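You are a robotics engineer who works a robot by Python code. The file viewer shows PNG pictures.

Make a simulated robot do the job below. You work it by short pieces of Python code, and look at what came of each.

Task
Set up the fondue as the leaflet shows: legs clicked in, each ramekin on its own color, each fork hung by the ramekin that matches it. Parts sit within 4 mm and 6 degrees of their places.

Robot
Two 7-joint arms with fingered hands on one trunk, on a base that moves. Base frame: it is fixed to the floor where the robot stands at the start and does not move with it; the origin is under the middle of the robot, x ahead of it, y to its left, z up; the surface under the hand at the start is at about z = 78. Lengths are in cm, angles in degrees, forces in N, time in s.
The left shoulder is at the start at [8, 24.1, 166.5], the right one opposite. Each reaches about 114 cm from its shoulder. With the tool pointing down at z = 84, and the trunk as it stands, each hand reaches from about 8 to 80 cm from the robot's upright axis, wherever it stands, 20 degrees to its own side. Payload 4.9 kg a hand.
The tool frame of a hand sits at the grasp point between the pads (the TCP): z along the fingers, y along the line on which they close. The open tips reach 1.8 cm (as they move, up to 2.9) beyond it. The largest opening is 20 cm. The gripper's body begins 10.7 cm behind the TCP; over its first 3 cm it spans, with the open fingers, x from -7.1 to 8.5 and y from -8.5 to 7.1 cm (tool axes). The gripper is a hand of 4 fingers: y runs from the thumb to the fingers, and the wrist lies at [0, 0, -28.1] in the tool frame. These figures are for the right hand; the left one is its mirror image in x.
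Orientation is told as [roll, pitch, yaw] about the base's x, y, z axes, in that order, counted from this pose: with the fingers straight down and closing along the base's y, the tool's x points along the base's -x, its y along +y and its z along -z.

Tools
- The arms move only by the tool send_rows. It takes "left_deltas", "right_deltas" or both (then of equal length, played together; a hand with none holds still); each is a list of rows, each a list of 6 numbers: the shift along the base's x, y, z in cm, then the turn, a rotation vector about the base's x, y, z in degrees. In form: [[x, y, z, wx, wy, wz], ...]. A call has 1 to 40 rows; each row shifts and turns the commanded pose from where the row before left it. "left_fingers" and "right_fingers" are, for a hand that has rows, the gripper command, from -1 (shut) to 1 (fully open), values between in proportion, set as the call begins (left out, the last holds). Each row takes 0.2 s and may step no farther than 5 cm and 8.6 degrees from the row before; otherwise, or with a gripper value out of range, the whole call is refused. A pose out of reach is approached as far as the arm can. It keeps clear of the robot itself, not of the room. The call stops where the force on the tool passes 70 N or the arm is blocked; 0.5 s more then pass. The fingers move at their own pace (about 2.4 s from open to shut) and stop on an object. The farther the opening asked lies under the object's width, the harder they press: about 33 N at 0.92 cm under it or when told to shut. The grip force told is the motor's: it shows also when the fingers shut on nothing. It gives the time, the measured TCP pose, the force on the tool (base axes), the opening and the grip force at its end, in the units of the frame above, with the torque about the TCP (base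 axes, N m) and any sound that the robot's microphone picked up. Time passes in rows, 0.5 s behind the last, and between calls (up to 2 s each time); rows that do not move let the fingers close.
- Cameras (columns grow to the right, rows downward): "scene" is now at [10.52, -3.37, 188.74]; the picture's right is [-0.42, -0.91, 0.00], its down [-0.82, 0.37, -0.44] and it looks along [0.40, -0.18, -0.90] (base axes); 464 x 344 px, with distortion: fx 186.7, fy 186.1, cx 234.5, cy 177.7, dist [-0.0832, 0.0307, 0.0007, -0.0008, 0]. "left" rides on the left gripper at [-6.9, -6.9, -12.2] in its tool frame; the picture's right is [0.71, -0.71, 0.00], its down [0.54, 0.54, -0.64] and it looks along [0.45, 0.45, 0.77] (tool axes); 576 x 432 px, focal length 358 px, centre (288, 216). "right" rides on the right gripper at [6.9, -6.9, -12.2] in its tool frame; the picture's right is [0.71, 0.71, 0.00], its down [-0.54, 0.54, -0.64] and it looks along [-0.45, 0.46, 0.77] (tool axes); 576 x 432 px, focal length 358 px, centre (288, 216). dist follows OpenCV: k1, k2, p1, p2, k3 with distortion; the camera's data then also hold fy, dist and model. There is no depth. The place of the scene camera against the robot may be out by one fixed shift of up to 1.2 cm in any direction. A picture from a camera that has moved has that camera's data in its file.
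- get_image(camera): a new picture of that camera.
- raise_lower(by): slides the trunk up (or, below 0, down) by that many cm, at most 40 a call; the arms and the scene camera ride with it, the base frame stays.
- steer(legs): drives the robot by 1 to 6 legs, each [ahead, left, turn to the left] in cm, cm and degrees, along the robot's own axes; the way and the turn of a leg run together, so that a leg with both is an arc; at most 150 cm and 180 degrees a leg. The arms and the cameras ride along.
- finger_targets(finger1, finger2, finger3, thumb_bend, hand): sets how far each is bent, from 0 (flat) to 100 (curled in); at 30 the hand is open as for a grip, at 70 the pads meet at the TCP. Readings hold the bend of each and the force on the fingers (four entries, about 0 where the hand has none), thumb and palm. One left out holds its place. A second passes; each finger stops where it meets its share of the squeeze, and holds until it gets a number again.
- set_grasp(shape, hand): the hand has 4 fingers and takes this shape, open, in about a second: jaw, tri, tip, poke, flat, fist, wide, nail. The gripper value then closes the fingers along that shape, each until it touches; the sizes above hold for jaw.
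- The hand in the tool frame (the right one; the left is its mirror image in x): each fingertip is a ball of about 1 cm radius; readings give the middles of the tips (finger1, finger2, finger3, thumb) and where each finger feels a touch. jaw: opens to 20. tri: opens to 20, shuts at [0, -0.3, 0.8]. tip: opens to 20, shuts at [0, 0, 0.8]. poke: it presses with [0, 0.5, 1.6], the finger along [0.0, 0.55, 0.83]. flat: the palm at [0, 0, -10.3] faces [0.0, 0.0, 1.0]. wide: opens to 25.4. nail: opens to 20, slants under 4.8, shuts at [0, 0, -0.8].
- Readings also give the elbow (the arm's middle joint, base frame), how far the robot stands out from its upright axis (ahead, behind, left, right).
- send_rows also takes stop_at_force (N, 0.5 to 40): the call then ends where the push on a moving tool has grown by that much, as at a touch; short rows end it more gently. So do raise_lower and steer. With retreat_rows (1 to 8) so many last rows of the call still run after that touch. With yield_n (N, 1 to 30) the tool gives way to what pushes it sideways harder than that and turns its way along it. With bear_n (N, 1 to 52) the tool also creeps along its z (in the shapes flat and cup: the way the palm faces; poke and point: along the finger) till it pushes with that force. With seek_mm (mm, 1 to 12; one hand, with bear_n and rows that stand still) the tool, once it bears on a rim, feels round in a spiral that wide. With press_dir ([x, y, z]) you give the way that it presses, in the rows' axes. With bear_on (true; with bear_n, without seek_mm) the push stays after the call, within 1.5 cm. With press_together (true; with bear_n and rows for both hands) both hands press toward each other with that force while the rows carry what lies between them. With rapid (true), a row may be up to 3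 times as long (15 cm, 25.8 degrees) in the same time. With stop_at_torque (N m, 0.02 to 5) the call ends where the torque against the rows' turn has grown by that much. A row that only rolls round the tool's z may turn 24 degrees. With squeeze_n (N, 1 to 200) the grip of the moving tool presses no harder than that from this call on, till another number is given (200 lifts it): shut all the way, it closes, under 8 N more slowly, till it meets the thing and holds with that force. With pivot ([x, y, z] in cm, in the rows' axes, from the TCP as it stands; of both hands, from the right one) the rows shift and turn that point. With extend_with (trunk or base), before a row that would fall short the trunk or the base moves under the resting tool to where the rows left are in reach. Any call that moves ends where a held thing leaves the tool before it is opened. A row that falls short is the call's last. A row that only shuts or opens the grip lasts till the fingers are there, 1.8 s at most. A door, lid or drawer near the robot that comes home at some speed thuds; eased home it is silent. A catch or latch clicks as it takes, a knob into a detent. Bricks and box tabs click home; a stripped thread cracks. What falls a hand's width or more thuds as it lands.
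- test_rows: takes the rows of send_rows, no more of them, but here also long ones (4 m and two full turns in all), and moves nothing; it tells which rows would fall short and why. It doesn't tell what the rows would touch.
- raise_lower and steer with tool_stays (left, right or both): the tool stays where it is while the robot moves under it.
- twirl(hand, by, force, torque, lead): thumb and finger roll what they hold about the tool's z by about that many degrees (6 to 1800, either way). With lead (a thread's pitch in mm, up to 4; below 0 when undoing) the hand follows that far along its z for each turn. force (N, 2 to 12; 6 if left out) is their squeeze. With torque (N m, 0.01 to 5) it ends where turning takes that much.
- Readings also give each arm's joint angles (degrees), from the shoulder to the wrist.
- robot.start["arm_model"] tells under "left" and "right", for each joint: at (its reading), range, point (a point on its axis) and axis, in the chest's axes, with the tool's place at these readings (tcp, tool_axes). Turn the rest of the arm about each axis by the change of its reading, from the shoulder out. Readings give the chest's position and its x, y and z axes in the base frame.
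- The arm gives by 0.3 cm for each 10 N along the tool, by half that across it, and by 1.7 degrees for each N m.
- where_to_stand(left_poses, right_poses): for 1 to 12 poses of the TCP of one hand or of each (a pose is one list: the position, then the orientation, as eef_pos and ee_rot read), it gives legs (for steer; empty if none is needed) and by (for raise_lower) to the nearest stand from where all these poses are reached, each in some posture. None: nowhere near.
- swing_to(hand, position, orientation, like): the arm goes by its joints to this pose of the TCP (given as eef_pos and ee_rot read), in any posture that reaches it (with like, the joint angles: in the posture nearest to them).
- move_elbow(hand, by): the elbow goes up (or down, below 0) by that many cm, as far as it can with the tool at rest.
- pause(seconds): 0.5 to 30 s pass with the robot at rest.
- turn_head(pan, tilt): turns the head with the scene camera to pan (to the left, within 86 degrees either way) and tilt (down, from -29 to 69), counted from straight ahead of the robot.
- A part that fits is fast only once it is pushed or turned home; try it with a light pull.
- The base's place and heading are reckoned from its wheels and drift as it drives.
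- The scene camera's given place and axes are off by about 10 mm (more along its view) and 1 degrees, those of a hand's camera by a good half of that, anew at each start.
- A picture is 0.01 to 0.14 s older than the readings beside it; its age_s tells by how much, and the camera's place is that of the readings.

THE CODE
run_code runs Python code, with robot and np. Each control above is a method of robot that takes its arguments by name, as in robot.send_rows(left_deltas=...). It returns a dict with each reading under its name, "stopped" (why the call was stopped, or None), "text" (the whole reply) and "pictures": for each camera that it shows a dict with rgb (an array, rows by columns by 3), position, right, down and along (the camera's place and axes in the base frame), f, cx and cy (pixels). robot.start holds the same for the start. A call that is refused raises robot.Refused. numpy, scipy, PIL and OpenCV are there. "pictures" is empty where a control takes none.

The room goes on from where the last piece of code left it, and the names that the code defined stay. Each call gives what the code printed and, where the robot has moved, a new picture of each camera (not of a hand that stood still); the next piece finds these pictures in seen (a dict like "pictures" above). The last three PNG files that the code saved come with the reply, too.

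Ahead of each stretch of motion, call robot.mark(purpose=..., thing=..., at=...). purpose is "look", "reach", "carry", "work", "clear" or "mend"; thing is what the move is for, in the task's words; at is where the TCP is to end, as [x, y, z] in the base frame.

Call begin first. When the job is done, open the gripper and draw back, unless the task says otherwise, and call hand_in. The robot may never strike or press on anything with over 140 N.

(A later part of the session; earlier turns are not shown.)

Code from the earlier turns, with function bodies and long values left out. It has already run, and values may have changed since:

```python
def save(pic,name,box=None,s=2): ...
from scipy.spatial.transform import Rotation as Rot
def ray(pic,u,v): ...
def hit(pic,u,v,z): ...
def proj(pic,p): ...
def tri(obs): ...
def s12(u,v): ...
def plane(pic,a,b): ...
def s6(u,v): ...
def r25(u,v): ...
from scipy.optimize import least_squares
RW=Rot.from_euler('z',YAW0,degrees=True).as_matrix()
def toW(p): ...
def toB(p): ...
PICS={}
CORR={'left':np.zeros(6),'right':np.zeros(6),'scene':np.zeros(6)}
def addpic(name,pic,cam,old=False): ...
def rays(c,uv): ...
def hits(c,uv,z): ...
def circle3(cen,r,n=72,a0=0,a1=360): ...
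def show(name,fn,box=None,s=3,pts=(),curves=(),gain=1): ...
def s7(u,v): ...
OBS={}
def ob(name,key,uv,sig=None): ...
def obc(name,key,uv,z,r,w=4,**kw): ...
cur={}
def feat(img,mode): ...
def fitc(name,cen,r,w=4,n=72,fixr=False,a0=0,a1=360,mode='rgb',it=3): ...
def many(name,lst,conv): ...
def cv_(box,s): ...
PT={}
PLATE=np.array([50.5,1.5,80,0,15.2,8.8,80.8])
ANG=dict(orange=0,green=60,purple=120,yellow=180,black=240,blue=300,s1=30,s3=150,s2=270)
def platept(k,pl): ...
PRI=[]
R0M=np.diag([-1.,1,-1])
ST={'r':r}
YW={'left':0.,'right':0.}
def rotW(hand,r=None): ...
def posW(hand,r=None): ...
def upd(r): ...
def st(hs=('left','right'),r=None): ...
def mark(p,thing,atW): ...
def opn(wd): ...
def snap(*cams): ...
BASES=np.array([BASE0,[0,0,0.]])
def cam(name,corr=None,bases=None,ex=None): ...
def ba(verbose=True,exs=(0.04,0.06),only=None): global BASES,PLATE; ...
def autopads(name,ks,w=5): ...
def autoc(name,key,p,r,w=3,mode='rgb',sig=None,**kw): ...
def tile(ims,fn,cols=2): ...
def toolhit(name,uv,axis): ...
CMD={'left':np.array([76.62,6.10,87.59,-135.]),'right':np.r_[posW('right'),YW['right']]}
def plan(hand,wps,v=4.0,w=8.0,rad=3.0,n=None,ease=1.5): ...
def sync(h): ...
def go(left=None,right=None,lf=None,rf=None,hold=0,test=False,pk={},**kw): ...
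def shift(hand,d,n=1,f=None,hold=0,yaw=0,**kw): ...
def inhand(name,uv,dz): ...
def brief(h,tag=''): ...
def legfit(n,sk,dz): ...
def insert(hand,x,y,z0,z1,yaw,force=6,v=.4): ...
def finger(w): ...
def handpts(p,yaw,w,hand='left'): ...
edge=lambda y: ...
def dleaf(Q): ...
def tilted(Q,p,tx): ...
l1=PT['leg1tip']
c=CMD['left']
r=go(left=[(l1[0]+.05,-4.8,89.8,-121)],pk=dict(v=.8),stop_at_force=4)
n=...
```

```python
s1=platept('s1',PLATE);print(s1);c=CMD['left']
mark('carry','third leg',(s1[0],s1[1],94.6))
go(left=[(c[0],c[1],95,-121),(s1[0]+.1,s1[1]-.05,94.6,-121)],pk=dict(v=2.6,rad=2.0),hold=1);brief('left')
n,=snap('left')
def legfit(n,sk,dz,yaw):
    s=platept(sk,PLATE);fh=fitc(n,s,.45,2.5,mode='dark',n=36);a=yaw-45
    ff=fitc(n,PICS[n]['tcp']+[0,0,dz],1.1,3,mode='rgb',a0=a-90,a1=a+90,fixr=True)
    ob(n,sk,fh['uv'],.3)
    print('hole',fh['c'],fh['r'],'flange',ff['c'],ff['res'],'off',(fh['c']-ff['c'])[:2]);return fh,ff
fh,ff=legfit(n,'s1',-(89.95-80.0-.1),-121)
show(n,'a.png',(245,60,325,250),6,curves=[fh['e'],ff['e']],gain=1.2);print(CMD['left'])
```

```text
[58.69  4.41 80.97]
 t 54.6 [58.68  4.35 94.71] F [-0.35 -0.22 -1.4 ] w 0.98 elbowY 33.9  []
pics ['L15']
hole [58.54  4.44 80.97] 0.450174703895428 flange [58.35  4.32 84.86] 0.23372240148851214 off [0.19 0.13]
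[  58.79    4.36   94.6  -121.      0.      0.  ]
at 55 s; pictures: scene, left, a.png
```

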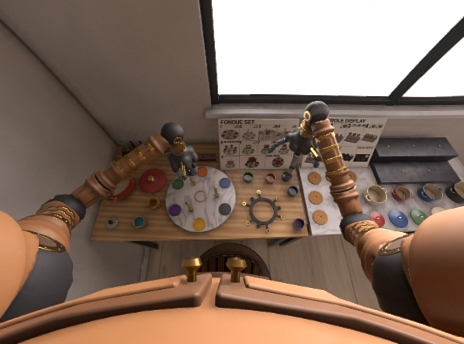

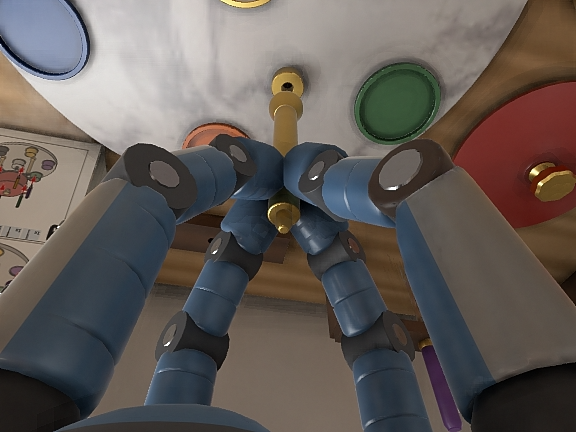

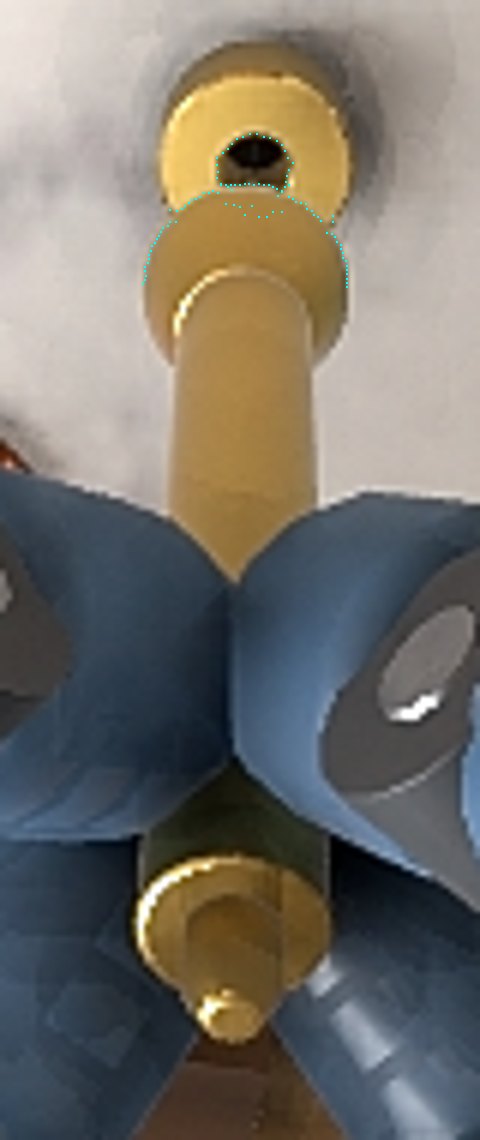

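```python
mark('work','third leg into its socket',(58.8,4.45,90.8))
r=insert('left',58.97,4.47,92.6,90.2,-121,v=.5)
if 'snap' in r['text']:
    p=posW('left');c=CMD['left']
    mark('work','press the third leg home and try it',p)
    shift('left',[0,0,-.4],2,hold=1);brief('left','press')
    shift('left',[0,0,.62],3,hold=2);brief('left','pull')
n,=snap('left')
```

```text
insert t 57.4 [58.82  4.45 90.66] F [-3.86  1.   -0.2 ] w 0.97 elbowY 33.7 stopped in row 11 (left hand): the force on the tool changed by as muc ['heard: snap']
press t 58.5 [58.82  4.45 90.63] F [-4.43  1.12 10.3 ] w 0.98 elbowY 33.4  []
pull t 60.0 [58.82  4.45 90.67] F [-4.19  0.35 -5.7 ] w 1.0 elbowY 33.4  ['left_mean force: [-2.16, 2.89, -5.46]']
pics ['L16']
at 60 s; pictures: scene, left
```

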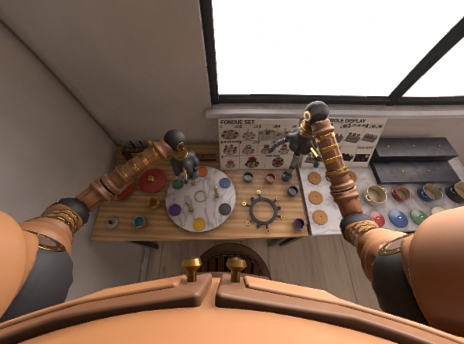

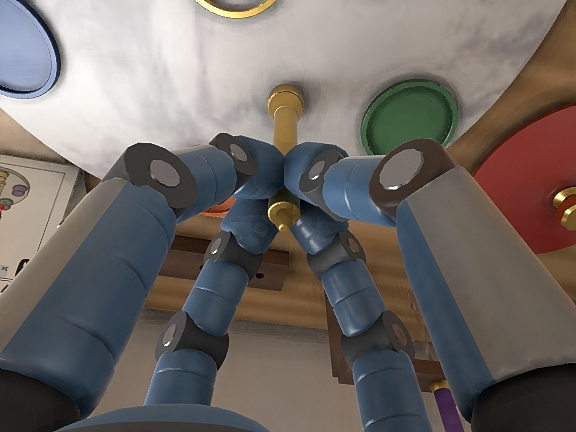

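```python
AM=robot.start['arm_model']
def chestW(r=None):
    r=r or ST['r'];A=np.array(r['chest axes']).T;return RW.T@A,toW(r['chest position'])
def fk(h,q,ch=None):
    m=AM[h];A,o=ch or chestW();R=np.eye(3);t=np.zeros(3);ax=[];pt=[]
    for i in range(7):
        a=np.array(m['axis'][i]);p=np.array(m['point'][i]);ax.append(A@R@a);pt.append(A@(R@p+t)+o)
        Ri=Rot.from_rotvec(a/np.linalg.norm(a)*np.radians(q[i]-m['at'][i])).as_matrix()
        t=R@(p-Ri@p)+t;R=R@Ri
    return A@(R@np.array(m['tcp'])+t)+o,A@R@np.array(m['tool_axes']).T,np.array(ax),np.array(pt)
def swivel(pt,h='left'):
    s,e,w=pt[1],pt[3],pt[5];u=(w-s)/np.linalg.norm(w-s);dn=np.array([0,0,-1.])+u*u[2];dn/=np.linalg.norm(dn);lat=np.cross(u,dn)*(1 if h=='left' else -1)
    return np.degrees(np.arctan2((e-s)@lat,(e-s)@dn))
def track(h,q,p1,yaw0,yaw1,N=30,Wt=np.ones(7),ch=None):
    q=np.array(q,float);ch=ch or chestW();p0=fk(h,q,ch)[0];out=[]
    for k in range(1,N+1):
        p=p0+(np.array(p1)-p0)*k/N;M=Rot.from_euler('z',yaw0+(yaw1-yaw0)*k/N,degrees=True).as_matrix()@R0M
        for it in range(2):
            x,R,ax,pt=fk(h,q,ch);J=np.r_[np.cross(ax,x-pt).T,ax.T];e=np.r_[p-x,Rot.from_matrix(M@R.T).as_rotvec()]
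            q+=np.degrees(Wt*(np.linalg.pinv(J*Wt)@e))
        out.append(pt[3])
    return q,np.array(out)
H=[((54.5,3.2,98.4),-92.5,[68.0,41.9,-102.3,121.0,42.0,-105.1,49.2]),((76.2,6.1,95.9),-135,[42.7,58.0,-89.6,83.1,58.0,-86.8,-3.6]),((76.66,5.83,87.83),-135,[39.8,53.8,-91.6,73.5,55.1,-78.9,-7.1]),((43.09,3.96,92.84),-135,[78.1,51.5,-126.8,129.6,38.5,-91.9,19.0]),((43.27,4.09,88.47),-135,[78.0,50.5,-129.8,124.2,36.1,-87.0,17.7]),((76.72,.6,87.54),-135,[34.3,52.5,-89.0,72.1,53.4,-79.8,-4.0]),((76.81,-4.58,93.66),-121,[30.3,52.8,-82.7,77.5,51.9,-88.0,14.3]),(posW('left'),-121,ST['r']['left_joint angles'])]
for i,(p,y,q) in enumerate(H):
    x,R,ax,pt=fk('left',q);s=f'{x-np.array(p)} elbow {pt[3]} sw {swivel(pt):.0f} q {np.array(q)}'
    if i: 
        q2,_=track('left',H[i-1][2],p,H[i-1][1],y);s+=f' | pinv {q2} sw {swivel(fk("left",q2)[3]):.0f}'
    print(s)
A,o=chestW();ch1=(A,o-np.array([3.91,-16.27,0]))
q2,_=track('left',[-1.5,18.6,-15.1,97.7,5.2,-115.5,108.1],(50.43,19.48,98.42),0,-92.5,ch=ch1);print(q2,swivel(fk('left',q2,ch1)[3]))
q2,_=track('right',[60.2,27.4,-48.0,96.6,22.1,-114.0,-96.3],(59.73,-30.02,100.81),0,-21.5,ch=ch1);print(q2,swivel(fk('right',q2,ch1)[3],'right'),ST['r']['right_joint angles'],swivel(fk('right',ST['r']['right_joint angles'])[3],'right'))
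```

```text
[-0.56  0.32  0.1 ] elbow [ 26.47  33.72 118.67] sw 50 q [  68.    41.9 -102.3  121.    42.  -105.1   49.2]
[-0.58  0.22  0.38] elbow [ 42.46  30.81 128.88] sw 68 q [ 42.7  58.  -89.6  83.1  58.  -86.8  -3.6] | pinv [ 41.7   57.51 -88.65  81.5   57.58 -86.64  -4.44] sw 67
[-0.7   0.21  0.05] elbow [ 42.08  28.   126.05] sw 68 q [ 39.8  53.8 -91.6  73.5  55.1 -78.9  -7.1] | pinv [ 38.32  54.14 -90.92  71.56  55.69 -78.67  -7.78] sw 68
[-0.46  0.2   0.15] elbow [ 21.94  40.22 122.75] sw 63 q [  78.1   51.5 -126.8  129.6   38.5  -91.9   19. ] | pinv [  77.49   50.86 -125.9   128.71   38.94  -92.38   18.42] sw 63
[-0.33  0.16  0.13] elbow [ 21.73  39.61 122.04] sw 64 q [  78.    50.5 -129.8  124.2   36.1  -87.    17.7] | pinv [  77.57   50.   -129.11  123.51   36.5   -87.34   17.21] sw 64
[-0.55  0.26  0.23] elbow [ 43.43  24.71 125.39] sw 66 q [ 34.3  52.5 -89.   72.1  53.4 -79.8  -4. ] | pinv [ 32.9   53.09 -88.89  70.1   54.45 -79.13  -4.49] sw 67
[-0.6   0.19  0.4 ] elbow [ 44.85  22.7  125.94] sw 61 q [ 30.3  52.8 -82.7  77.5  51.9 -88.   14.3] | pinv [ 29.19  54.12 -83.71  75.3   53.75 -86.47  14.41] sw 63
[-0.55  0.29  0.24] elbow [ 28.62  33.89 119.81] sw 56 q [  64.3   44.3 -104.5  107.8   42.4  -92.9   17.3] | pinv [  62.92   44.51 -103.81  106.55   42.9   -92.52   17.53] sw 57
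[  15.76    2.25  -22.82  120.03    0.93 -122.12    5.19] 0.9256187771362966
[  45.67   19.85  -47.4   107.52   16.91 -120.15  -59.99] 16.01760231266522 [61.5, 29.9, -71.9, 109.2, 31.2, -115.5, -45.9] 31.467265346862884
at 60 s; pictures: none, as the robot has not moved
```

```python
def predict(h,wps,dz=0,q=None,y=None,quiet=False):
    A,o=chestW();ch=(A,o+[0,0,dz])
    q0=np.array(ST['r'][h+'_joint angles']);bias=fk(h,q0)[0]-posW(h)
    q=q0 if q is None else q;y=YW[h] if y is None else y
    for w in wps:
        q,el=track(h,q,np.array(w[:3])+bias,y,w[3],N=14,ch=ch);y=w[3]
        if not quiet: print(np.array(w),'elbow',el[-1],'maxY',round(el[:,1].max(),1),'sw',round(swivel(fk(h,q,ch)[3],h)),'q',q.round(0))
    return q
Y=-133.4
seq=[(58.8,4.45,96.5,-121),(36.5,29.8,92,Y),(36.5,29.8,81.3,Y),(36.5,29.8,97,Y),(51.2,-.2,97.5,Y),(51.2,-.2,83.2,Y),(51.2,-.2,96.5,Y),(36.2,45.7,90,Y),(36.2,45.7,80.5,Y),(36.2,45.7,92,Y),(51.2,-.2,97,Y),(51.2,-.2,86,Y),(51.2,-.2,97,Y),(46.8,24.5,92,Y),(46.8,24.5,81,Y),(40,20,90,Y),(36,-.6,90,Y),(36,-.6,83,Y)]
q=predict('left',seq)
```

```text
[  58.8     4.45   96.5  -121.  ] elbow [ 29.82  34.75 121.17] maxY 34.7 sw 56 q [  63.   46. -100.  113.   46.  -99.   20.]
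[  36.5   29.8   92.  -133.4] elbow [  0.56  47.36 133.52] maxY 47.4 sw 89 q [ 110.   68. -130.  127.   47.  -75.  -13.]
[  36.5   29.8   81.3 -133.4] elbow [  2.06  44.87 128.44] maxY 47.2 sw 89 q [ 109.   61. -136.  114.   41.  -67.  -16.]
[  36.5   29.8   97.  -133.4] elbow [  0.23  48.34 135.91] maxY 48.3 sw 88 q [ 111.   71. -126.  132.   51.  -79.  -12.]
[  51.2   -0.2   97.5 -133.4] elbow [ 28.07  34.43 119.96] maxY 48.3 sw 54 q [  65.   45. -108.  124.   43. -102.   17.]
[  51.2   -0.2   83.2 -133.4] elbow [ 25.71  32.69 117.6 ] maxY 34.4 sw 56 q [  68.   41. -119.  108.   35.  -86.   13.]
[  51.2   -0.2   96.5 -133.4] elbow [ 27.82  34.38 119.8 ] maxY 34.4 sw 54 q [  66.   45. -109.  123.   43. -101.   17.]
[  36.2   45.7   90.  -133.4] elbow [ -1.23  48.51 137.46] maxY 48.5 sw 98 q [ 112.   73. -125.  110.   60.  -65.  -34.]
[  36.2   45.7   80.5 -133.4] elbow [  1.18  46.7  131.9 ] maxY 48.4 sw 98 q [ 110.   66. -129.   98.   55.  -59.  -37.]
[  36.2   45.7   92.  -133.4] elbow [ -1.49  48.83 138.59] maxY 48.8 sw 98 q [ 113.   75. -124.  112.   61.  -67.  -33.]
[  51.2   -0.2   97.  -133.4] elbow [ 28.44  34.88 120.52] maxY 48.8 sw 56 q [  65.   46. -109.  123.   44. -101.   18.]
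[  51.2   -0.2   86.  -133.4] elbow [ 26.57  33.61 118.63] maxY 34.8 sw 57 q [  67.   43. -118.  112.   37.  -89.   14.]
[  51.2   -0.2   97.  -133.4] elbow [ 28.51  34.86 120.54] maxY 34.9 sw 56 q [  65.   46. -109.  123.   44. -101.   18.]
[  46.8   24.5   92.  -133.4] elbow [ 12.01  46.56 129.14] maxY 46.6 sw 78 q [  95.   61. -121.  120.   49.  -81.   -7.]
[  46.8   24.5   81.  -133.4] elbow [ 12.71  43.6  124.89] maxY 46.4 sw 79 q [  94.   55. -128.  107.   43.  -72.  -10.]
[  40.    20.    90.  -133.4] elbow [  7.92  45.53 127.82] maxY 45.5 sw 78 q [ 101.   60. -132.  127.   41.  -81.   -1.]
[  36.    -0.6   90.  -133.4] elbow [ 14.52  35.51 117.  ] maxY 45.1 sw 45 q [  90.   42. -141.  132.   25.  -97.   19.]
[  36.    -0.6   83.  -133.4] elbow [ 14.27  34.98 116.58] maxY 35.5 sw 47 q [  90.   41. -145.  123.   22.  -88.   18.]
at 60 s; pictures: none, as the robot has not moved
```

```python
def swivel_to(h,q,sw,ch=None):
    q=np.array(q,float);ch=ch or chestW();x0,R0_,_,_=fk(h,q,ch)
    for it in range(200):
        x,R,ax,pt=fk(h,q,ch);s=swivel(pt,h)
        if abs(s-sw)<.3: break
        J=np.r_[np.cross(ax,x-pt).T,ax.T];nv=np.linalg.svd(J)[2][-1];ds=swivel(fk(h,q+nv*.1,ch)[3],h)-s
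        q+=nv*np.clip(.1*(sw-s)/ds,-2,2)+np.degrees(np.linalg.pinv(J)@np.r_[x0-x,Rot.from_matrix(R0_@R.T).as_rotvec()])
    return q
q0=np.array(ST['r']['left_joint angles'])
for sw in (15,25):
    q=swivel_to('left',q0,sw);print(sw,q,fk('left',q)[3][3]-fk('left',q0)[3][3])
    seq2=seq[1:]+[(45,25,97,Y),(57,46,95,Y),(57,46,84,Y),(57,46,101,Y),(51,0,101,Y),(61,28.5,95,Y),(61,28.5,82.5,Y),(51,0,104,Y),(75.5,42,105,Y),(75.5,42,94,Y),(56,9,108,Y),(76,22,105,Y),(46,9,108,Y),(41,0,108,Y)]
    q=predict('left',seq2,dz=10,q=q)
```

```text
15 [  67.23   12.39  -80.52  107.8    12.82 -109.22  -13.61] [ -9.15 -17.85 -10.78]
[  36.5   29.8   92.  -133.4] elbow [ -4.42  33.87 129.4 ] maxY 33.9 sw 62 q [ 128.   46. -131.  115.   33.  -82.  -35.]
[  36.5   29.8   81.3 -133.4] elbow [ -1.82  31.65 126.71] maxY 33.7 sw 62 q [ 126.   41. -134.   99.   29.  -71.  -38.]
[  36.5   29.8   97.  -133.4] elbow [ -4.97  34.76 130.39] maxY 34.8 sw 61 q [ 128.   47. -128.  121.   35.  -88.  -34.]
[  51.2   -0.2   97.5 -133.4] elbow [ 13.2   16.46 118.45] maxY 34.3 sw 14 q [ 104.   13. -125.  113.   11. -106.  -19.]
[  51.2   -0.2   83.2 -133.4] elbow [ 13.14  16.44 118.45] maxY 17.3 sw 17 q [ 103.   13. -128.   94.   10.  -86.  -19.]
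[  51.2   -0.2   96.5 -133.4] elbow [ 13.13  16.67 118.49] maxY 17.3 sw 15 q [ 104.   13. -125.  112.   11. -104.  -18.]
[  36.2   45.7   90.  -133.4] elbow [ -2.81  37.25 131.51] maxY 37.2 sw 70 q [ 123.   48. -117.   98.   43.  -76.  -52.]
[  36.2   45.7   80.5 -133.4] elbow [  0.7   35.32 128.47] maxY 37.1 sw 70 q [ 119.   43. -118.   83.   41.  -66.  -56.]
[  36.2   45.7   92.  -133.4] elbow [ -3.25  37.66 132.11] maxY 37.7 sw 70 q [ 124.   50. -116.  100.   44.  -78.  -51.]
[  51.2   -0.2   97.  -133.4] elbow [ 13.5   17.57 118.68] maxY 37.0 sw 16 q [ 101.   14. -123.  113.   12. -105.  -17.]
[  51.2   -0.2   86.  -133.4] elbow [ 13.37  17.78 118.72] maxY 18.1 sw 19 q [ 100.   15. -126.   98.   12.  -90.  -17.]
[  51.2   -0.2   97.  -133.4] elbow [ 13.56  17.46 118.66] maxY 18.1 sw 16 q [ 101.   14. -123.  113.   12. -105.  -17.]
[  46.8   24.5   92.  -133.4] elbow [  5.42  31.08 124.42] maxY 31.1 sw 46 q [ 114.   34. -121.  108.   29.  -89.  -32.]
[  46.8   24.5   81.  -133.4] elbow [  7.2   28.64 122.82] maxY 30.9 sw 46 q [ 112.   30. -123.   92.   26.  -76.  -35.]
[  40.    20.    90.  -133.4] elbow [  0.21  31.45 125.88] maxY 31.4 sw 50 q [ 123.   39. -137.  114.   26.  -85.  -25.]
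[  36.    -0.6   90.  -133.4] elbow [  3.14  25.48 122.  ] maxY 31.1 sw 22 q [ 121.   30. -158.  119.   11.  -91.   -4.]
[  36.    -0.6   83.  -133.4] elbow [  3.79  24.51 121.47] maxY 25.4 sw 23 q [ 121.   29. -159.  108.   10.  -81.   -4.]
[  45.    25.    97.  -133.4] elbow [  3.35  31.14 124.86] maxY 31.1 sw 45 q [ 118.   35. -121.  116.   30.  -96.  -32.]
[  57.    46.    95.  -133.4] elbow [ 16.22  38.22 129.44] maxY 38.2 sw 53 q [ 89.  42. -87.  81.  42. -86. -51.]
[  57.    46.    84.  -133.4] elbow [ 19.47  35.64 127.84] maxY 38.0 sw 55 q [ 83.  39. -86.  64.  41. -72. -55.]
[  57.    46.   101.  -133.4] elbow [ 15.5   39.69 130.73] maxY 39.7 sw 53 q [ 91.  44. -85.  88.  44. -92. -49.]
[  51.     0.   101.  -133.4] elbow [ 15.75  21.06 119.72] maxY 38.6 sw 23 q [  89.   19. -114.  118.   18. -109.  -11.]
[  61.    28.5   95.  -133.4] elbow [ 19.08  31.67 124.98] maxY 31.7 sw 42 q [ 82.  33. -88.  92.  33. -93. -36.]
[  61.    28.5   82.5 -133.4] elbow [ 21.06  28.99 123.86] maxY 31.5 sw 44 q [ 76.  30. -88.  73.  31. -77. -40.]
[  51.     0.   104.  -133.4] elbow [ 15.67  18.84 119.12] maxY 28.4 sw 18 q [  89.   16. -111.  121.   16. -114.  -14.]
[  75.5   42.   105.  -133.4] elbow [ 33.91  35.67 134.79] maxY 35.7 sw 45 q [ 57.  49. -61.  63.  41. -92. -49.]
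[  75.5   42.    94.  -133.4] elbow [ 36.32  32.45 133.85] maxY 35.4 sw 47 q [ 51.  48. -61.  46.  41. -78. -54.]
[  56.     9.   108.  -133.4] elbow [ 18.84  19.66 119.73] maxY 32.8 sw 19 q [  76.   16.  -85.  119.   18. -119.  -26.]
[  76.    22.   105.  -133.4] elbow [ 34.62  28.92 129.95] maxY 28.9 sw 39 q [ 49.  41. -62.  79.  36. -99. -31.]
[  46.     9.   108.  -133.4] elbow [  9.38  22.09 119.92] maxY 28.7 sw 22 q [ 113.   21. -123.  132.   19. -119.  -22.]
[  41.     0.   108.  -133.4] elbow [  9.06  21.88 119.87] maxY 22.2 sw 19 q [ 112.   22. -138.  136.   16. -119.   -7.]
25 [  69.69   20.13  -89.16  107.8    20.92 -106.79   -5.22] [ -7.62 -12.68  -9.22]
[  36.5   29.8   92.  -133.4] elbow [ -3.48  36.91 131.51] maxY 36.9 sw 68 q [ 123.   50. -132.  115.   35.  -79.  -30.]
[  36.5   29.8   81.3 -133.4] elbow [ -0.85  34.39 128.28] maxY 36.8 sw 68 q [ 122.   44. -135.   99.   32.  -68.  -33.]
[  36.5   29.8   97.  -133.4] elbow [ -4.11  37.92 132.8 ] maxY 37.9 sw 67 q [ 124.   52. -129.  121.   38.  -84.  -29.]
[  51.2   -0.2   97.5 -133.4] elbow [ 14.54  19.58 119.21] maxY 37.5 sw 20 q [  94.   17. -119.  113.   15. -105.  -14.]
[  51.2   -0.2   83.2 -133.4] elbow [ 14.48  18.98 119.06] maxY 20.1 sw 23 q [  94.   17. -123.   94.   14.  -85.  -14.]
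[  51.2   -0.2   96.5 -133.4] elbow [ 14.5   19.7  119.24] maxY 20.1 sw 21 q [  94.   17. -119.  112.   15. -103.  -13.]
[  36.2   45.7   90.  -133.4] elbow [ -2.37  40.02 134.12] maxY 40.0 sw 77 q [ 120.   53. -120.   98.   47.  -72.  -48.]
[  36.2   45.7   80.5 -133.4] elbow [  1.21  37.84 130.47] maxY 39.9 sw 77 q [ 116.   47. -121.   83.   45.  -63.  -52.]
[  36.2   45.7   92.  -133.4] elbow [ -2.82  40.45 134.84] maxY 40.5 sw 77 q [ 120.   54. -119.  100.   48.  -73.  -47.]
[  51.2   -0.2   97.  -133.4] elbow [ 15.1   20.99 119.65] maxY 39.9 sw 23 q [  91.   19. -118.  113.   17. -103.  -11.]
[  51.2   -0.2   86.  -133.4] elbow [ 14.96  20.61 119.52] maxY 21.2 sw 25 q [  91.   19. -122.   98.   16.  -88.  -12.]
[  51.2   -0.2   97.  -133.4] elbow [ 15.18  20.86 119.62] maxY 21.2 sw 23 q [  91.   19. -118.  113.   17. -103.  -11.]
[  46.8   24.5   92.  -133.4] elbow [  6.41  34.64 126.63] maxY 34.6 sw 54 q [ 109.   39. -121.  108.   33.  -86.  -26.]
[  46.8   24.5   81.  -133.4] elbow [  8.27  31.78 124.48] maxY 34.5 sw 54 q [ 107.   35. -124.   92.   30.  -74.  -30.]
[  40.    20.    90.  -133.4] elbow [  1.51  34.37 127.5 ] maxY 34.4 sw 56 q [ 117.   42. -136.  114.   28.  -82.  -20.]
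[  36.    -0.6   90.  -133.4] elbow [  4.72  27.27 122.5 ] maxY 34.0 sw 26 q [ 115.   32. -155.  119.   13.  -90.   -0.]
[  36.    -0.6   83.  -133.4] elbow [  5.32  26.18 121.9 ] maxY 27.2 sw 27 q [ 115.   30. -156.  108.   12.  -81.   -1.]
[  45.    25.    97.  -133.4] elbow [  4.12  34.93 127.25] maxY 34.9 sw 52 q [ 113.   41. -121.  116.   34.  -92.  -27.]
[  57.    46.    95.  -133.4] elbow [ 16.21  40.5  131.65] maxY 40.5 sw 61 q [ 89.  47. -92.  81.  47. -82. -47.]
[  57.    46.    84.  -133.4] elbow [ 19.67  37.38 129.34] maxY 40.3 sw 62 q [ 83.  42. -92.  64.  46. -70. -53.]
[  57.    46.   101.  -133.4] elbow [ 15.35  42.06 133.25] maxY 42.1 sw 60 q [ 91.  49. -91.  88.  49. -88. -45.]
[  51.     0.   101.  -133.4] elbow [ 17.96  24.99 121.38] maxY 41.3 sw 31 q [  82.   25. -112.  118.   24. -106.   -4.]
[  61.    28.5   95.  -133.4] elbow [ 19.63  35.12 127.48] maxY 35.1 sw 51 q [ 82.  39. -94.  92.  39. -89. -31.]
[  61.    28.5   82.5 -133.4] elbow [ 21.77  31.62 125.57] maxY 34.9 sw 52 q [ 76.  35. -94.  73.  36. -74. -36.]
[  51.     0.   104.  -133.4] elbow [ 18.04  23.7  120.89] maxY 31.4 sw 28 q [  81.   23. -109.  121.   23. -111.   -5.]
[  75.5   42.   105.  -133.4] elbow [ 33.74  37.6  136.7 ] maxY 37.6 sw 53 q [ 59.  53. -69.  63.  48. -89. -46.]
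[  75.5   42.    94.  -133.4] elbow [ 36.4   33.76 135.08] maxY 37.3 sw 55 q [ 52.  50. -69.  46.  48. -76. -51.]
[  56.     9.   108.  -133.4] elbow [ 20.28  26.55 122.47] maxY 34.7 sw 31 q [  77.   27.  -92.  119.   29. -114.  -14.]
[  76.    22.   105.  -133.4] elbow [ 34.96  31.27 131.82] maxY 31.3 sw 46 q [ 52.  45. -70.  79.  42. -96. -27.]
[  46.     9.   108.  -133.4] elbow [ 10.95  27.51 122.01] maxY 31.4 sw 31 q [ 103.   28. -118.  132.   27. -115.  -13.]
[  41.     0.   108.  -133.4] elbow [ 11.19  25.48 121.11] maxY 27.4 sw 26 q [ 102.   26. -132.  136.   21. -117.   -0.]
at 60 s; pictures: none, as the robot has not moved
```

```python
def track(h,q,p1,yaw0,yaw1,N=30,Wt=np.ones(7),ch=None):
    q=np.array(q,float);ch=ch or chestW();p0=fk(h,q,ch)[0];out=[];lim=np.array(AM[h]['range'])
    for k in range(1,N+1):
        p=p0+(np.array(p1)-p0)*k/N;M=Rot.from_euler('z',yaw0+(yaw1-yaw0)*k/N,degrees=True).as_matrix()@R0M
        for it in range(3):
            x,R,ax,pt=fk(h,q,ch);J=np.r_[np.cross(ax,x-pt).T,ax.T];e=np.r_[p-x,Rot.from_matrix(M@R.T).as_rotvec()]
            W=np.ones(7);dq=np.degrees(np.linalg.pinv(J)@e)
            bad=(q+dq>lim[:,1])|(q+dq<lim[:,0])
            if bad.any():
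                W[bad]=0;fix=(np.clip(q+dq,lim[:,0],lim[:,1])-q)*bad
                dq=fix+W*np.degrees(np.linalg.pinv(J*W,rcond=1e-4)@(e-J@np.radians(fix)));dq*=min(1,8/np.abs(dq).max())
            q+=dq
        out.append(pt[3])
    return q,np.array(out)
def ikq(h,p,yaw,sw,dz=0,seed=None):
    A,o=chestW();ch=(A,o+[0,0,dz]);q0=np.array(ST['r'][h+'_joint angles']);bias=fk(h,q0)[0]-posW(h)
    M=Rot.from_euler('z',yaw,degrees=True).as_matrix()@R0M
    def f(q):
        x,R,ax,pt=fk(h,q,ch);return np.r_[x-p-bias,Rot.from_matrix(M@R.T).as_rotvec(degrees=True),(swivel(pt,h)-sw)*.3]
    return least_squares(f,seed).x
for dz in (10,):
  for sw,seed in ((0,[42,-5,0,100,0,-95,-60]),(15,[0,-10,-45,100,10,-95,-50])):
    q=ikq('left',np.array([36.5,29.8,95]),Y,sw,dz,seed);print('start',sw,q)
    q=predict('left',seq2,dz=dz,q=q,y=Y)
print(swivel_to('left',q0,0),swivel_to('left',q0,5))
```

```text
start 0 [  41.94  -16.24    0.24  118.69   -0.   -102.4   -85.42]
[  36.5   29.8   92.  -133.4] elbow [  5.16   2.35 118.54] maxY 2.5 sw 0 q [ 42. -17.   0. 115.  -0. -98. -85.]
[  36.5   29.8   81.3 -133.4] elbow [  5.82   2.95 118.37] maxY 2.9 sw 0 q [ 42. -15.   0.  99.  -0. -84. -85.]
[  36.5   29.8   97.  -133.4] elbow [  5.55   2.7  118.44] maxY 2.8 sw 0 q [  42.  -16.    0.  121.   -0. -105.  -85.]
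[  51.2   -0.2   97.5 -133.4] elbow [ 10.18   4.57 117.84] maxY 4.6 sw -7 q [  29.   -8.  -36.  113.   -5. -107.  -38.]
[  51.2   -0.2   83.2 -133.4] elbow [  9.88   4.46 117.87] maxY 4.5 sw -8 q [ 29.  -9. -35.  94.  -5. -87. -38.]
[  51.2   -0.2   96.5 -133.4] elbow [  9.98   4.47 117.86] maxY 4.5 sw -7 q [  29.   -8.  -36.  112.   -5. -105.  -38.]
[  36.2   45.7   90.  -133.4] elbow [ 13.37  11.   117.78] maxY 11.0 sw 0 q [  50.   -1.    7.   98.    0.  -96. -101.]
[  36.2   45.7   80.5 -133.4] elbow [ 14.    11.78 117.87] maxY 11.8 sw 0 q [  50.    0.    8.   83.   -0.  -83. -101.]
[  36.2   45.7   92.  -133.4] elbow [ 13.42  11.06 117.79] maxY 11.6 sw 0 q [  50.   -1.    7.  100.    0.  -99. -101.]
[  51.2   -0.2   97.  -133.4] elbow [ 10.09   4.61 117.84] maxY 9.4 sw -7 q [  28.   -8.  -35.  113.   -5. -106.  -38.]
[  51.2   -0.2   86.  -133.4] elbow [  9.54   4.36 117.89] maxY 4.5 sw -8 q [ 29.  -9. -34.  98.  -5. -91. -38.]
[  51.2   -0.2   97.  -133.4] elbow [ 10.09   4.61 117.84] maxY 4.6 sw -7 q [  28.   -8.  -35.  113.   -5. -106.  -38.]
[  46.8   24.5   92.  -133.4] elbow [  9.68   5.37 117.81] maxY 5.4 sw -3 q [ 40.  -9. -12. 108.  -2. -99. -72.]
[  46.8   24.5   81.  -133.4] elbow [ 10.3    5.89 117.75] maxY 5.9 sw -3 q [ 40.  -8. -12.  92.  -2. -84. -71.]
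[  40.    20.    90.  -133.4] elbow [  3.19   0.16 119.23] maxY 5.4 sw -7 q [ 40. -20. -11. 114.  -4. -94. -73.]
[  36.    -0.6   90.  -133.4] elbow [ -5.35  -5.8  123.48] maxY -0.4 sw -33 q [ 34. -34. -29. 119. -16. -88. -53.]
[  36.    -0.6   83.  -133.4] elbow [ -4.14  -5.11 122.73] maxY -5.1 sw -34 q [ 35. -32. -27. 108. -14. -80. -52.]
[  45.    25.    97.  -133.4] elbow [  9.15   4.8  117.87] maxY 4.8 sw -3 q [  41.  -10.  -12.  116.   -2. -106.  -74.]
[  57.    46.    95.  -133.4] elbow [ 24.19  20.3  121.16] maxY 20.3 sw 3 q [ 46.  18.  -7.  81.   2. -99. -82.]
[  57.    46.    84.  -133.4] elbow [ 24.99  20.88 121.58] maxY 20.9 sw 3 q [ 46.  19.  -7.  64.   2. -83. -82.]
[  57.    46.   101.  -133.4] elbow [ 24.66  20.82 121.46] maxY 20.8 sw 3 q [  46.   19.   -7.   88.    2. -107.  -82.]
[  51.     0.   101.  -133.4] elbow [ 10.96   5.6  117.75] maxY 18.9 sw -5 q [  22.   -7.  -31.  118.   -4. -112.  -36.]
[  61.    28.5   95.  -133.4] elbow [ 21.83  14.19 119.23] maxY 14.2 sw 3 q [  36.   10.  -15.   92.    3. -101.  -64.]
[  61.    28.5   82.5 -133.4] elbow [ 22.48  14.46 119.43] maxY 14.5 sw 4 q [ 36.  11. -16.  73.   3. -84. -64.]
[  51.     0.   104.  -133.4] elbow [ 11.36   5.77 117.74] maxY 13.3 sw -4 q [  22.   -6.  -31.  122.   -4. -115.  -36.]
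[  75.5   42.   105.  -133.4] elbow [ 37.07  25.72 129.9 ] maxY 25.7 sw 10 q [  37.   38.  -15.   63.   10. -100.  -66.]
[  75.5   42.    94.  -133.4] elbow [ 37.99  25.26 130.39] maxY 25.7 sw 11 q [ 35.  39. -16.  46.  10. -84. -67.]
[  56.     9.   108.  -133.4] elbow [ 20.23  26.15 122.28] maxY 26.1 sw 31 q [  77.   26.  -92.  119.   29. -115.  -15.]
[  76.    22.   105.  -133.4] elbow [ 34.94  31.12 131.69] maxY 31.1 sw 46 q [ 52.  45. -69.  79.  41. -97. -27.]
[  46.     9.   108.  -133.4] elbow [ 11.2   28.02 122.26] maxY 31.2 sw 32 q [ 102.   28. -118.  132.   27. -115.  -12.]
[  41.     0.   108.  -133.4] elbow [ 12.96  28.01 122.27] maxY 28.0 sw 30 q [  96.   29. -129.  136.   25. -115.    4.]
start 15 [   2.25  -19.65   29.73  118.69    9.71 -101.26  -71.86]
[  36.5   29.8   92.  -133.4] elbow [ -0.21   9.78 119.3 ] maxY 9.8 sw 16 q [  2. -20.  29. 115.  10. -97. -72.]
[  36.5   29.8   81.3 -133.4] elbow [  0.96   9.87 119.  ] maxY 9.9 sw 16 q [  2. -18.  28.  99.   9. -83. -73.]
[  36.5   29.8   97.  -133.4] elbow [  0.26   9.84 119.18] maxY 9.9 sw 14 q [   2.  -19.   30.  121.   10. -104.  -72.]
[  51.2   -0.2   97.5 -133.4] elbow [ 10.81   8.33 117.68] maxY 9.8 sw 0 q [ -11.   -6.   -0.  113.   -0. -107.  -32.]
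[  51.2   -0.2   83.2 -133.4] elbow [ 10.47   8.39 117.69] maxY 8.5 sw 0 q [-11.  -7.  -0.  94.  -0. -87. -32.]
[  51.2   -0.2   96.5 -133.4] elbow [ 10.62   8.36 117.68] maxY 8.5 sw 0 q [ -11.   -7.   -0.  112.   -0. -106.  -32.]
[  36.2   45.7   90.  -133.4] elbow [ 12.74  11.41 117.79] maxY 11.4 sw 2 q [  10.   -2.   46.   98.    1.  -96. -100.]
[  36.2   45.7   80.5 -133.4] elbow [ 14.09  11.72 117.87] maxY 11.7 sw 0 q [  11.    0.   47.   83.   -0.  -83. -101.]
[  36.2   45.7   92.  -133.4] elbow [ 12.84  11.43 117.8 ] maxY 11.7 sw 1 q [  10.   -1.   46.  100.    1.  -99. -100.]
[  51.2   -0.2   97.  -133.4] elbow [ 10.73   8.43 117.68] maxY 10.9 sw 0 q [ -12.   -7.    0.  113.   -0. -106.  -32.]
[  51.2   -0.2   86.  -133.4] elbow [ 10.18   8.55 117.7 ] maxY 8.6 sw 0 q [-12.  -7.   0.  98.  -0. -91. -32.]
[  51.2   -0.2   97.  -133.4] elbow [ 10.73   8.43 117.68] maxY 8.6 sw 0 q [ -12.   -7.    0.  113.   -0. -106.  -32.]
[  46.8   24.5   92.  -133.4] elbow [  7.68   9.71 117.87] maxY 9.7 sw 5 q [  0. -10.  22. 108.   4. -99. -64.]
[  46.8   24.5   81.  -133.4] elbow [  8.54   9.71 117.8 ] maxY 9.7 sw 5 q [ -0.  -9.  22.  92.   3. -84. -65.]
[  40.    20.    90.  -133.4] elbow [ -0.59   9.49 119.4 ] maxY 9.7 sw 10 q [ -0. -21.  17. 114.   6. -94. -58.]
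[  36.    -0.6   90.  -133.4] elbow [ -4.86   9.17 120.84] maxY 9.5 sw -8 q [ -5. -27.  -8. 119.  -4. -92. -31.]
[  36.    -0.6   83.  -133.4] elbow [ -3.91   9.06 120.48] maxY 9.2 sw -8 q [ -5. -26.  -8. 108.  -4. -83. -30.]
[  45.    25.    97.  -133.4] elbow [  6.75   9.62 117.96] maxY 9.6 sw 6 q [   2.  -11.   22.  116.    4. -106.  -66.]
[  57.    46.    95.  -133.4] elbow [ 28.74  15.46 121.66] maxY 15.5 sw -13 q [ 16.  20.  33.  81. -11. -98. -93.]
[  57.    46.    84.  -133.4] elbow [ 29.24  16.53 122.07] maxY 16.5 sw -15 q [ 19.  21.  33.  64. -12. -82. -92.]
[  57.    46.   101.  -133.4] elbow [ 29.54  15.57 122.02] maxY 16.3 sw -13 q [  16.   21.   33.   88.  -12. -106.  -93.]
[  51.     0.   101.  -133.4] elbow [ 11.56   8.85 117.67] maxY 13.9 sw 1 q [ -20.   -6.    8.  118.    1. -112.  -31.]
[  61.    28.5   95.  -133.4] elbow [ 23.67  10.02 119.33] maxY 10.0 sw -6 q [  -0.   11.   27.   92.   -5. -101.  -71.]
[  61.    28.5   82.5 -133.4] elbow [ 24.34  10.32 119.53] maxY 10.3 sw -8 q [  1.  12.  28.  73.  -6. -84. -71.]
[  51.     0.   104.  -133.4] elbow [ 11.88   8.78 117.67] maxY 9.8 sw 1 q [ -21.   -5.    9.  122.    1. -115.  -31.]
[  75.5   42.   105.  -133.4] elbow [ 41.29  18.23 130.3 ] maxY 18.2 sw -16 q [  16.   39.   24.   63.  -15. -100.  -80.]
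[  75.5   42.    94.  -133.4] elbow [ 41.18  19.69 130.69] maxY 19.7 sw -17 q [ 18.  40.  24.  46. -15. -84. -79.]
[  56.     9.   108.  -133.4] elbow [ 21.09  -9.27 122.31] maxY 17.2 sw -31 q [ -74.   26.   92.  119.  -29. -115.  -75.]
[  76.    22.   105.  -133.4] elbow [ 41.88  -1.97 130.93] maxY -2.0 sw -43 q [-25.  43.  66.  79. -39. -98. -83.]
[  46.     9.   108.  -133.4] elbow [ 13.03 -12.9  122.98] maxY -3.1 sw -34 q [ -96.   30.  117.  132.  -29. -114.  -81.]
[  41.     0.   108.  -133.4] elbow [  6.03 -21.94 129.82] maxY -13.5 sw -53 q [-107.   46.  123.  136.  -38. -104.  -80.]
[   1.26    3.07   -5.56  107.79    0.23 -110.62  -26.64] [  48.94    5.26  -56.3   107.8     4.56 -110.44  -22.16]
at 60 s; pictures: none, as the robot has not moved
```

```python
mark('clear','third leg',(58.9,4.45,96.5))
shift('left',[-.05,0,-.22],1,f=opn(7.6),hold=0)
c=CMD['left'];go(left=[(c[0],c[1],96.5,-121)],pk=dict(v=2.5));brief('left')
pre=snap('left','scene')
b0=np.array(ST['r']['robot x, y, heading']);pl0,pr0=posW('left'),posW('right')
mark('reach','fuel can (room for the left elbow)',(c[0],c[1]-5,96.5))
upd(robot.steer(legs=[[0,-5,0]]));st()
b1=np.array(ST['r']['robot x, y, heading']);print(b0,b1,posW('left')-pl0,posW('right')-pr0)
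for n_,d in PICS.items(): d.setdefault('stand',2)
snap('left','scene','right')
```

```text
t 62.0 [58.72  4.54 96.65] F [-0.43  0.27 -0.2 ] w 7.51 elbowY 34.4  []
pics ['L17', 'S17']
t 63.5 stopped: None
left W [58.61 -0.66 96.65] rp [0.  0.1] yaw -121.1 F [-0.08  0.21 -0.8 ] T [0.04 0.04 0.01] w 7.52 g 0.0
   ff [0.0, 0.0, 0.1, 0.1, 0.0, 0.0] tips [[-4.79, -0.01, 0.82], [0.02, 4.69, 0.89], [4.76, 0.02, 0.86], [0.0, -4.74, 0.8]] 
   q [63.5, 46.0, -100.2, 113.5, 45.6, -99.0, 19.3] elbow [ 30.1   29.48 121.14]
right W [ 63.49 -51.47 100.79] rp [-0.2 -0.1] yaw -21.6 F [-0.17 -1.07 -0.9 ] T [ 0.01  0.01 -0.01] w 19.99 g 0.0
   ff [0.0, 0.0, 0.0, 0.1, 0.0, 0.0] tips [[10.89, 0.04, 0.81], [0.04, 10.93, 0.76], [-10.9, -0.02, 0.81], [-0.02, -11.01, 0.78]] 
   q [61.6, 29.9, -71.9, 109.1, 31.3, -115.4, -45.9] elbow [ 26.37 -64.09 114.52]
   > stops so far: 1
[ 13.96  -6.47 -47.1 ] [ 10.77  -9.72 -47.3 ] [-0.12 -5.2   0.  ] [ 0.09 -5.15 -0.09]
pics ['L18', 'S18', 'R18']
at 64 s; pictures: scene, right, left
```

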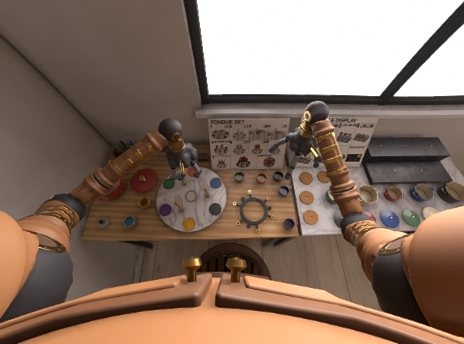

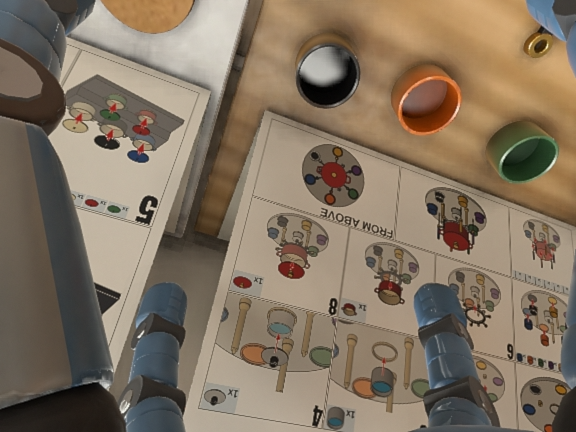

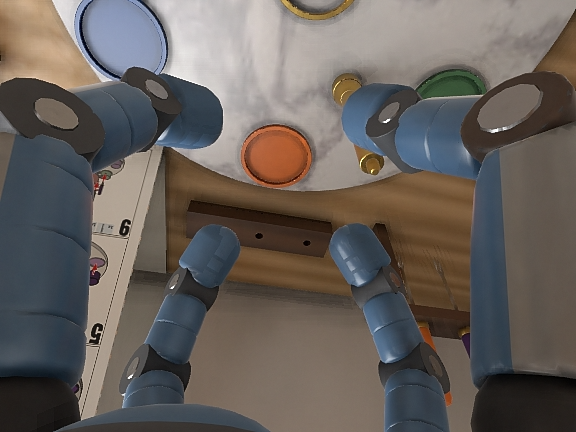

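```python
def ride(b0,b1):
    o0,o1=toW([b0[0],b0[1],0]),toW([b1[0],b1[1],0]);dth=b1[2]-b0[2];Q=Rot.from_euler('z',dth,degrees=True).as_matrix()
    for h in CMD:
        c=np.r_[CMD[h],np.zeros(6-len(CMD[h]))];c[:3]=Q@(c[:3]-o0)+o1;c[3]+=dth;CMD[h]=c
ride(b0,b1);print(CMD)
BASES=np.r_[BASES,[[0,0,0.]]];BSIG=[[1.5,1.5,2],[.5,.5,.7],[.25,.25,.3]]
import inspect
def cam(name,corr=None,bases=None,ex=None):
    d=PICS[name];c=(corr or CORR)[d['cam']]
    A=d['A'];o=d['o']+A@c[:3];A=A@Rot.from_rotvec(np.radians(c[3:])).as_matrix()
    e=d.get('ex') if ex is None else ex
    if e is not None:
        o=o+e[:3];A=Rot.from_rotvec(np.radians(e[3:])).as_matrix()@A
    if 'stand' in d:
        b=(BASES if bases is None else bases)[d['stand']]
        Q=Rot.from_euler('z',b[2],degrees=True).as_matrix();A=Q@A;o=Q@o+np.array([b[0],b[1],0])
    q={'position':o,'right':A[:,0],'down':A[:,1],'along':A[:,2],'f':d['f'],'cx':d['cx']-.5,'cy':d['cy']-.5,'rgb':d['rgb']}
    if 'dist' in d: q['dist']=d['dist'];q['fy']=d['fy']
    return q
def ba(verbose=True,exs=(0.05,0.06),only=None):
    global BASES,PLATE
    keys=sorted({k for n,k in OBS if k not in ANG and k!='center' and sum(1 for n2,k2 in OBS if k2==k)>1})
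    names=sorted({n for n,k in OBS});nb=BASES.size
    for k in keys:
        if k not in PT: PT[k]=tri([(cam(n),*OBS[(n,k2)][0]) for n,k2 in OBS if k2==k])[0]
    x0=np.concatenate([CORR['left'],CORR['right'],CORR['scene'],BASES.ravel(),PLATE]+[PT[k] for k in keys]+[PICS[n].get('ex',np.zeros(6)) for n in names])
    items={n:[(k,*OBS[(n2,k)]) for n2,k in OBS if n2==n and (k in keys or k in ANG or k=='center')] for n in names}
    o=25+nb;o2=o+3*len(keys)
    def un(x):
        return dict(left=x[:6],right=x[6:12],scene=x[12:18]),x[18:18+nb].reshape(-1,3),x[18+nb:o],{k:x[o+3*i:o+3+3*i] for i,k in enumerate(keys)},{n:x[o2+6*i:o2+6+6*i] for i,n in enumerate(names)}
    cache={}
    def f(x,rep=False):
        co,b0,pl,pt,ex=un(x);res=[];pp={k:platept(k,pl) for k in list(ANG)+['center']};pp.update(pt)
        for n in names:
            res.append(ex[n]/np.array([exs[0]]*3+[exs[1]]*3))
            if not items[n]: continue
            key=np.concatenate([co[PICS[n]['cam']],b0.ravel(),ex[n]]).tobytes()
            if cache.get(n,(None,))[0]!=key: cache[n]=(key,cam(n,co,b0,ex[n]))
            c=cache[n][1];X=np.array([pp[k] for k,_,_ in items[n]])
            e=proj(c,X)-np.array([uv for _,uv,_ in items[n]])
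            if rep and (np.abs(e).max()>1.4 or only is None): print(n,'rms',round(float(np.sqrt((e**2).mean())),2),{k:np.round(ee,1).tolist() for (k,_,_),ee in zip(items[n],e) if np.abs(ee).max()>1.0})
            res.append((e/np.array([s for _,_,s in items[n]])[:,None]).ravel())
        res+= [co['left']/np.array([.35]*3+[.4]*3),co['right']/np.array([.35]*3+[.4]*3),co['scene']/np.array([1.2]*3+[.7]*3),(b0/np.array(BSIG)).ravel()]
        for g in PRI: res.append(np.atleast_1d(g(co,pl,pt)))
        return np.concatenate(res)
    sol=least_squares(f,x0,loss='soft_l1',f_scale=2,x_scale='jac',max_nfev=8,ftol=1e-4)
    co,BASES,PLATE,pt,ex=un(sol.x)
    CORR.update(co);PT.update(pt)
    for n in names: PICS[n]['ex']=ex[n]
    sd=np.sqrt(np.diag(np.linalg.pinv(sol.jac.T@sol.jac)));sco,sb,spl,spt,_=un(sd)
    if verbose:
        f(sol.x,True)
        for k in ('left','right'): print(k,co[k],'+-',sco[k])
        print('bases',BASES[-1],'plate',PLATE,'+-',spl)
        for k in keys:
            if only is None or k in only: print(k,pt[k],spt[k])
autopads('L15',['green']);autopads('L17',['orange']);autopads('L18',['orange']);autopads('S18',['blue','black','yellow','purple'])
for k in ('gram','oram','kram'): autoc('R18',k,PT[k],2.45,3,sig=.8)
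print(toolhit('L18',(213,250),0),toolhit('L18',(196,285),0),toolhit('L18',(152,372),0),toolhit('L18',(356,250),1),toolhit('L18',(375,285),1),toolhit('L18',(420,372),1))
tile([show('L17',None,(150,0,450,300),2.5,curves=cur['L17'],gain=1.3),show('L18',None,(150,0,450,300),2.5,curves=cur['L18'],gain=1.3)],'a.png')
show('S18','b.png',(80,130,320,250),6,curves=cur['S18'],gain=1.3)
```

```text
{'left': array([  59.19,   -0.27,   96.5 , -121.2 ,    0.  ,    0.  ]), 'right': array([ 63.58, -51.02, 100.93, -21.9 ,   0.  ,   0.  ])}
L15 green [-0.17  0.04] 3.32 0.25
L17 orange [-0.06 -0.04] 3.38 0.24
L18 orange [-0.09  0.01] 3.36 0.2
S18 blue [ 0.01 -0.11] 3.25 0.17
S18 black [ 0.13 -0.07] 3.29 0.11
S18 yellow [-0.34 -0.09] 3.54 0.41
S18 purple [ 0.19 -0.16] 3.28 0.12
R18 gram [ 62.74 -26.19  81.43] 2.5 0.12
R18 oram [ 62.14 -38.75  81.09] 2.53 0.23
R18 kram [ 63.6  -48.67  81.22] 2.63 0.46
[0.   5.43 0.92] [ 0.    6.36 -0.88] [ 0.    8.51 -4.59] [ 5.21 -0.    0.74] [ 6.35  0.   -0.92] [ 8.59  0.   -4.6 ]
at 64 s; pictures: a.png, b.png
```

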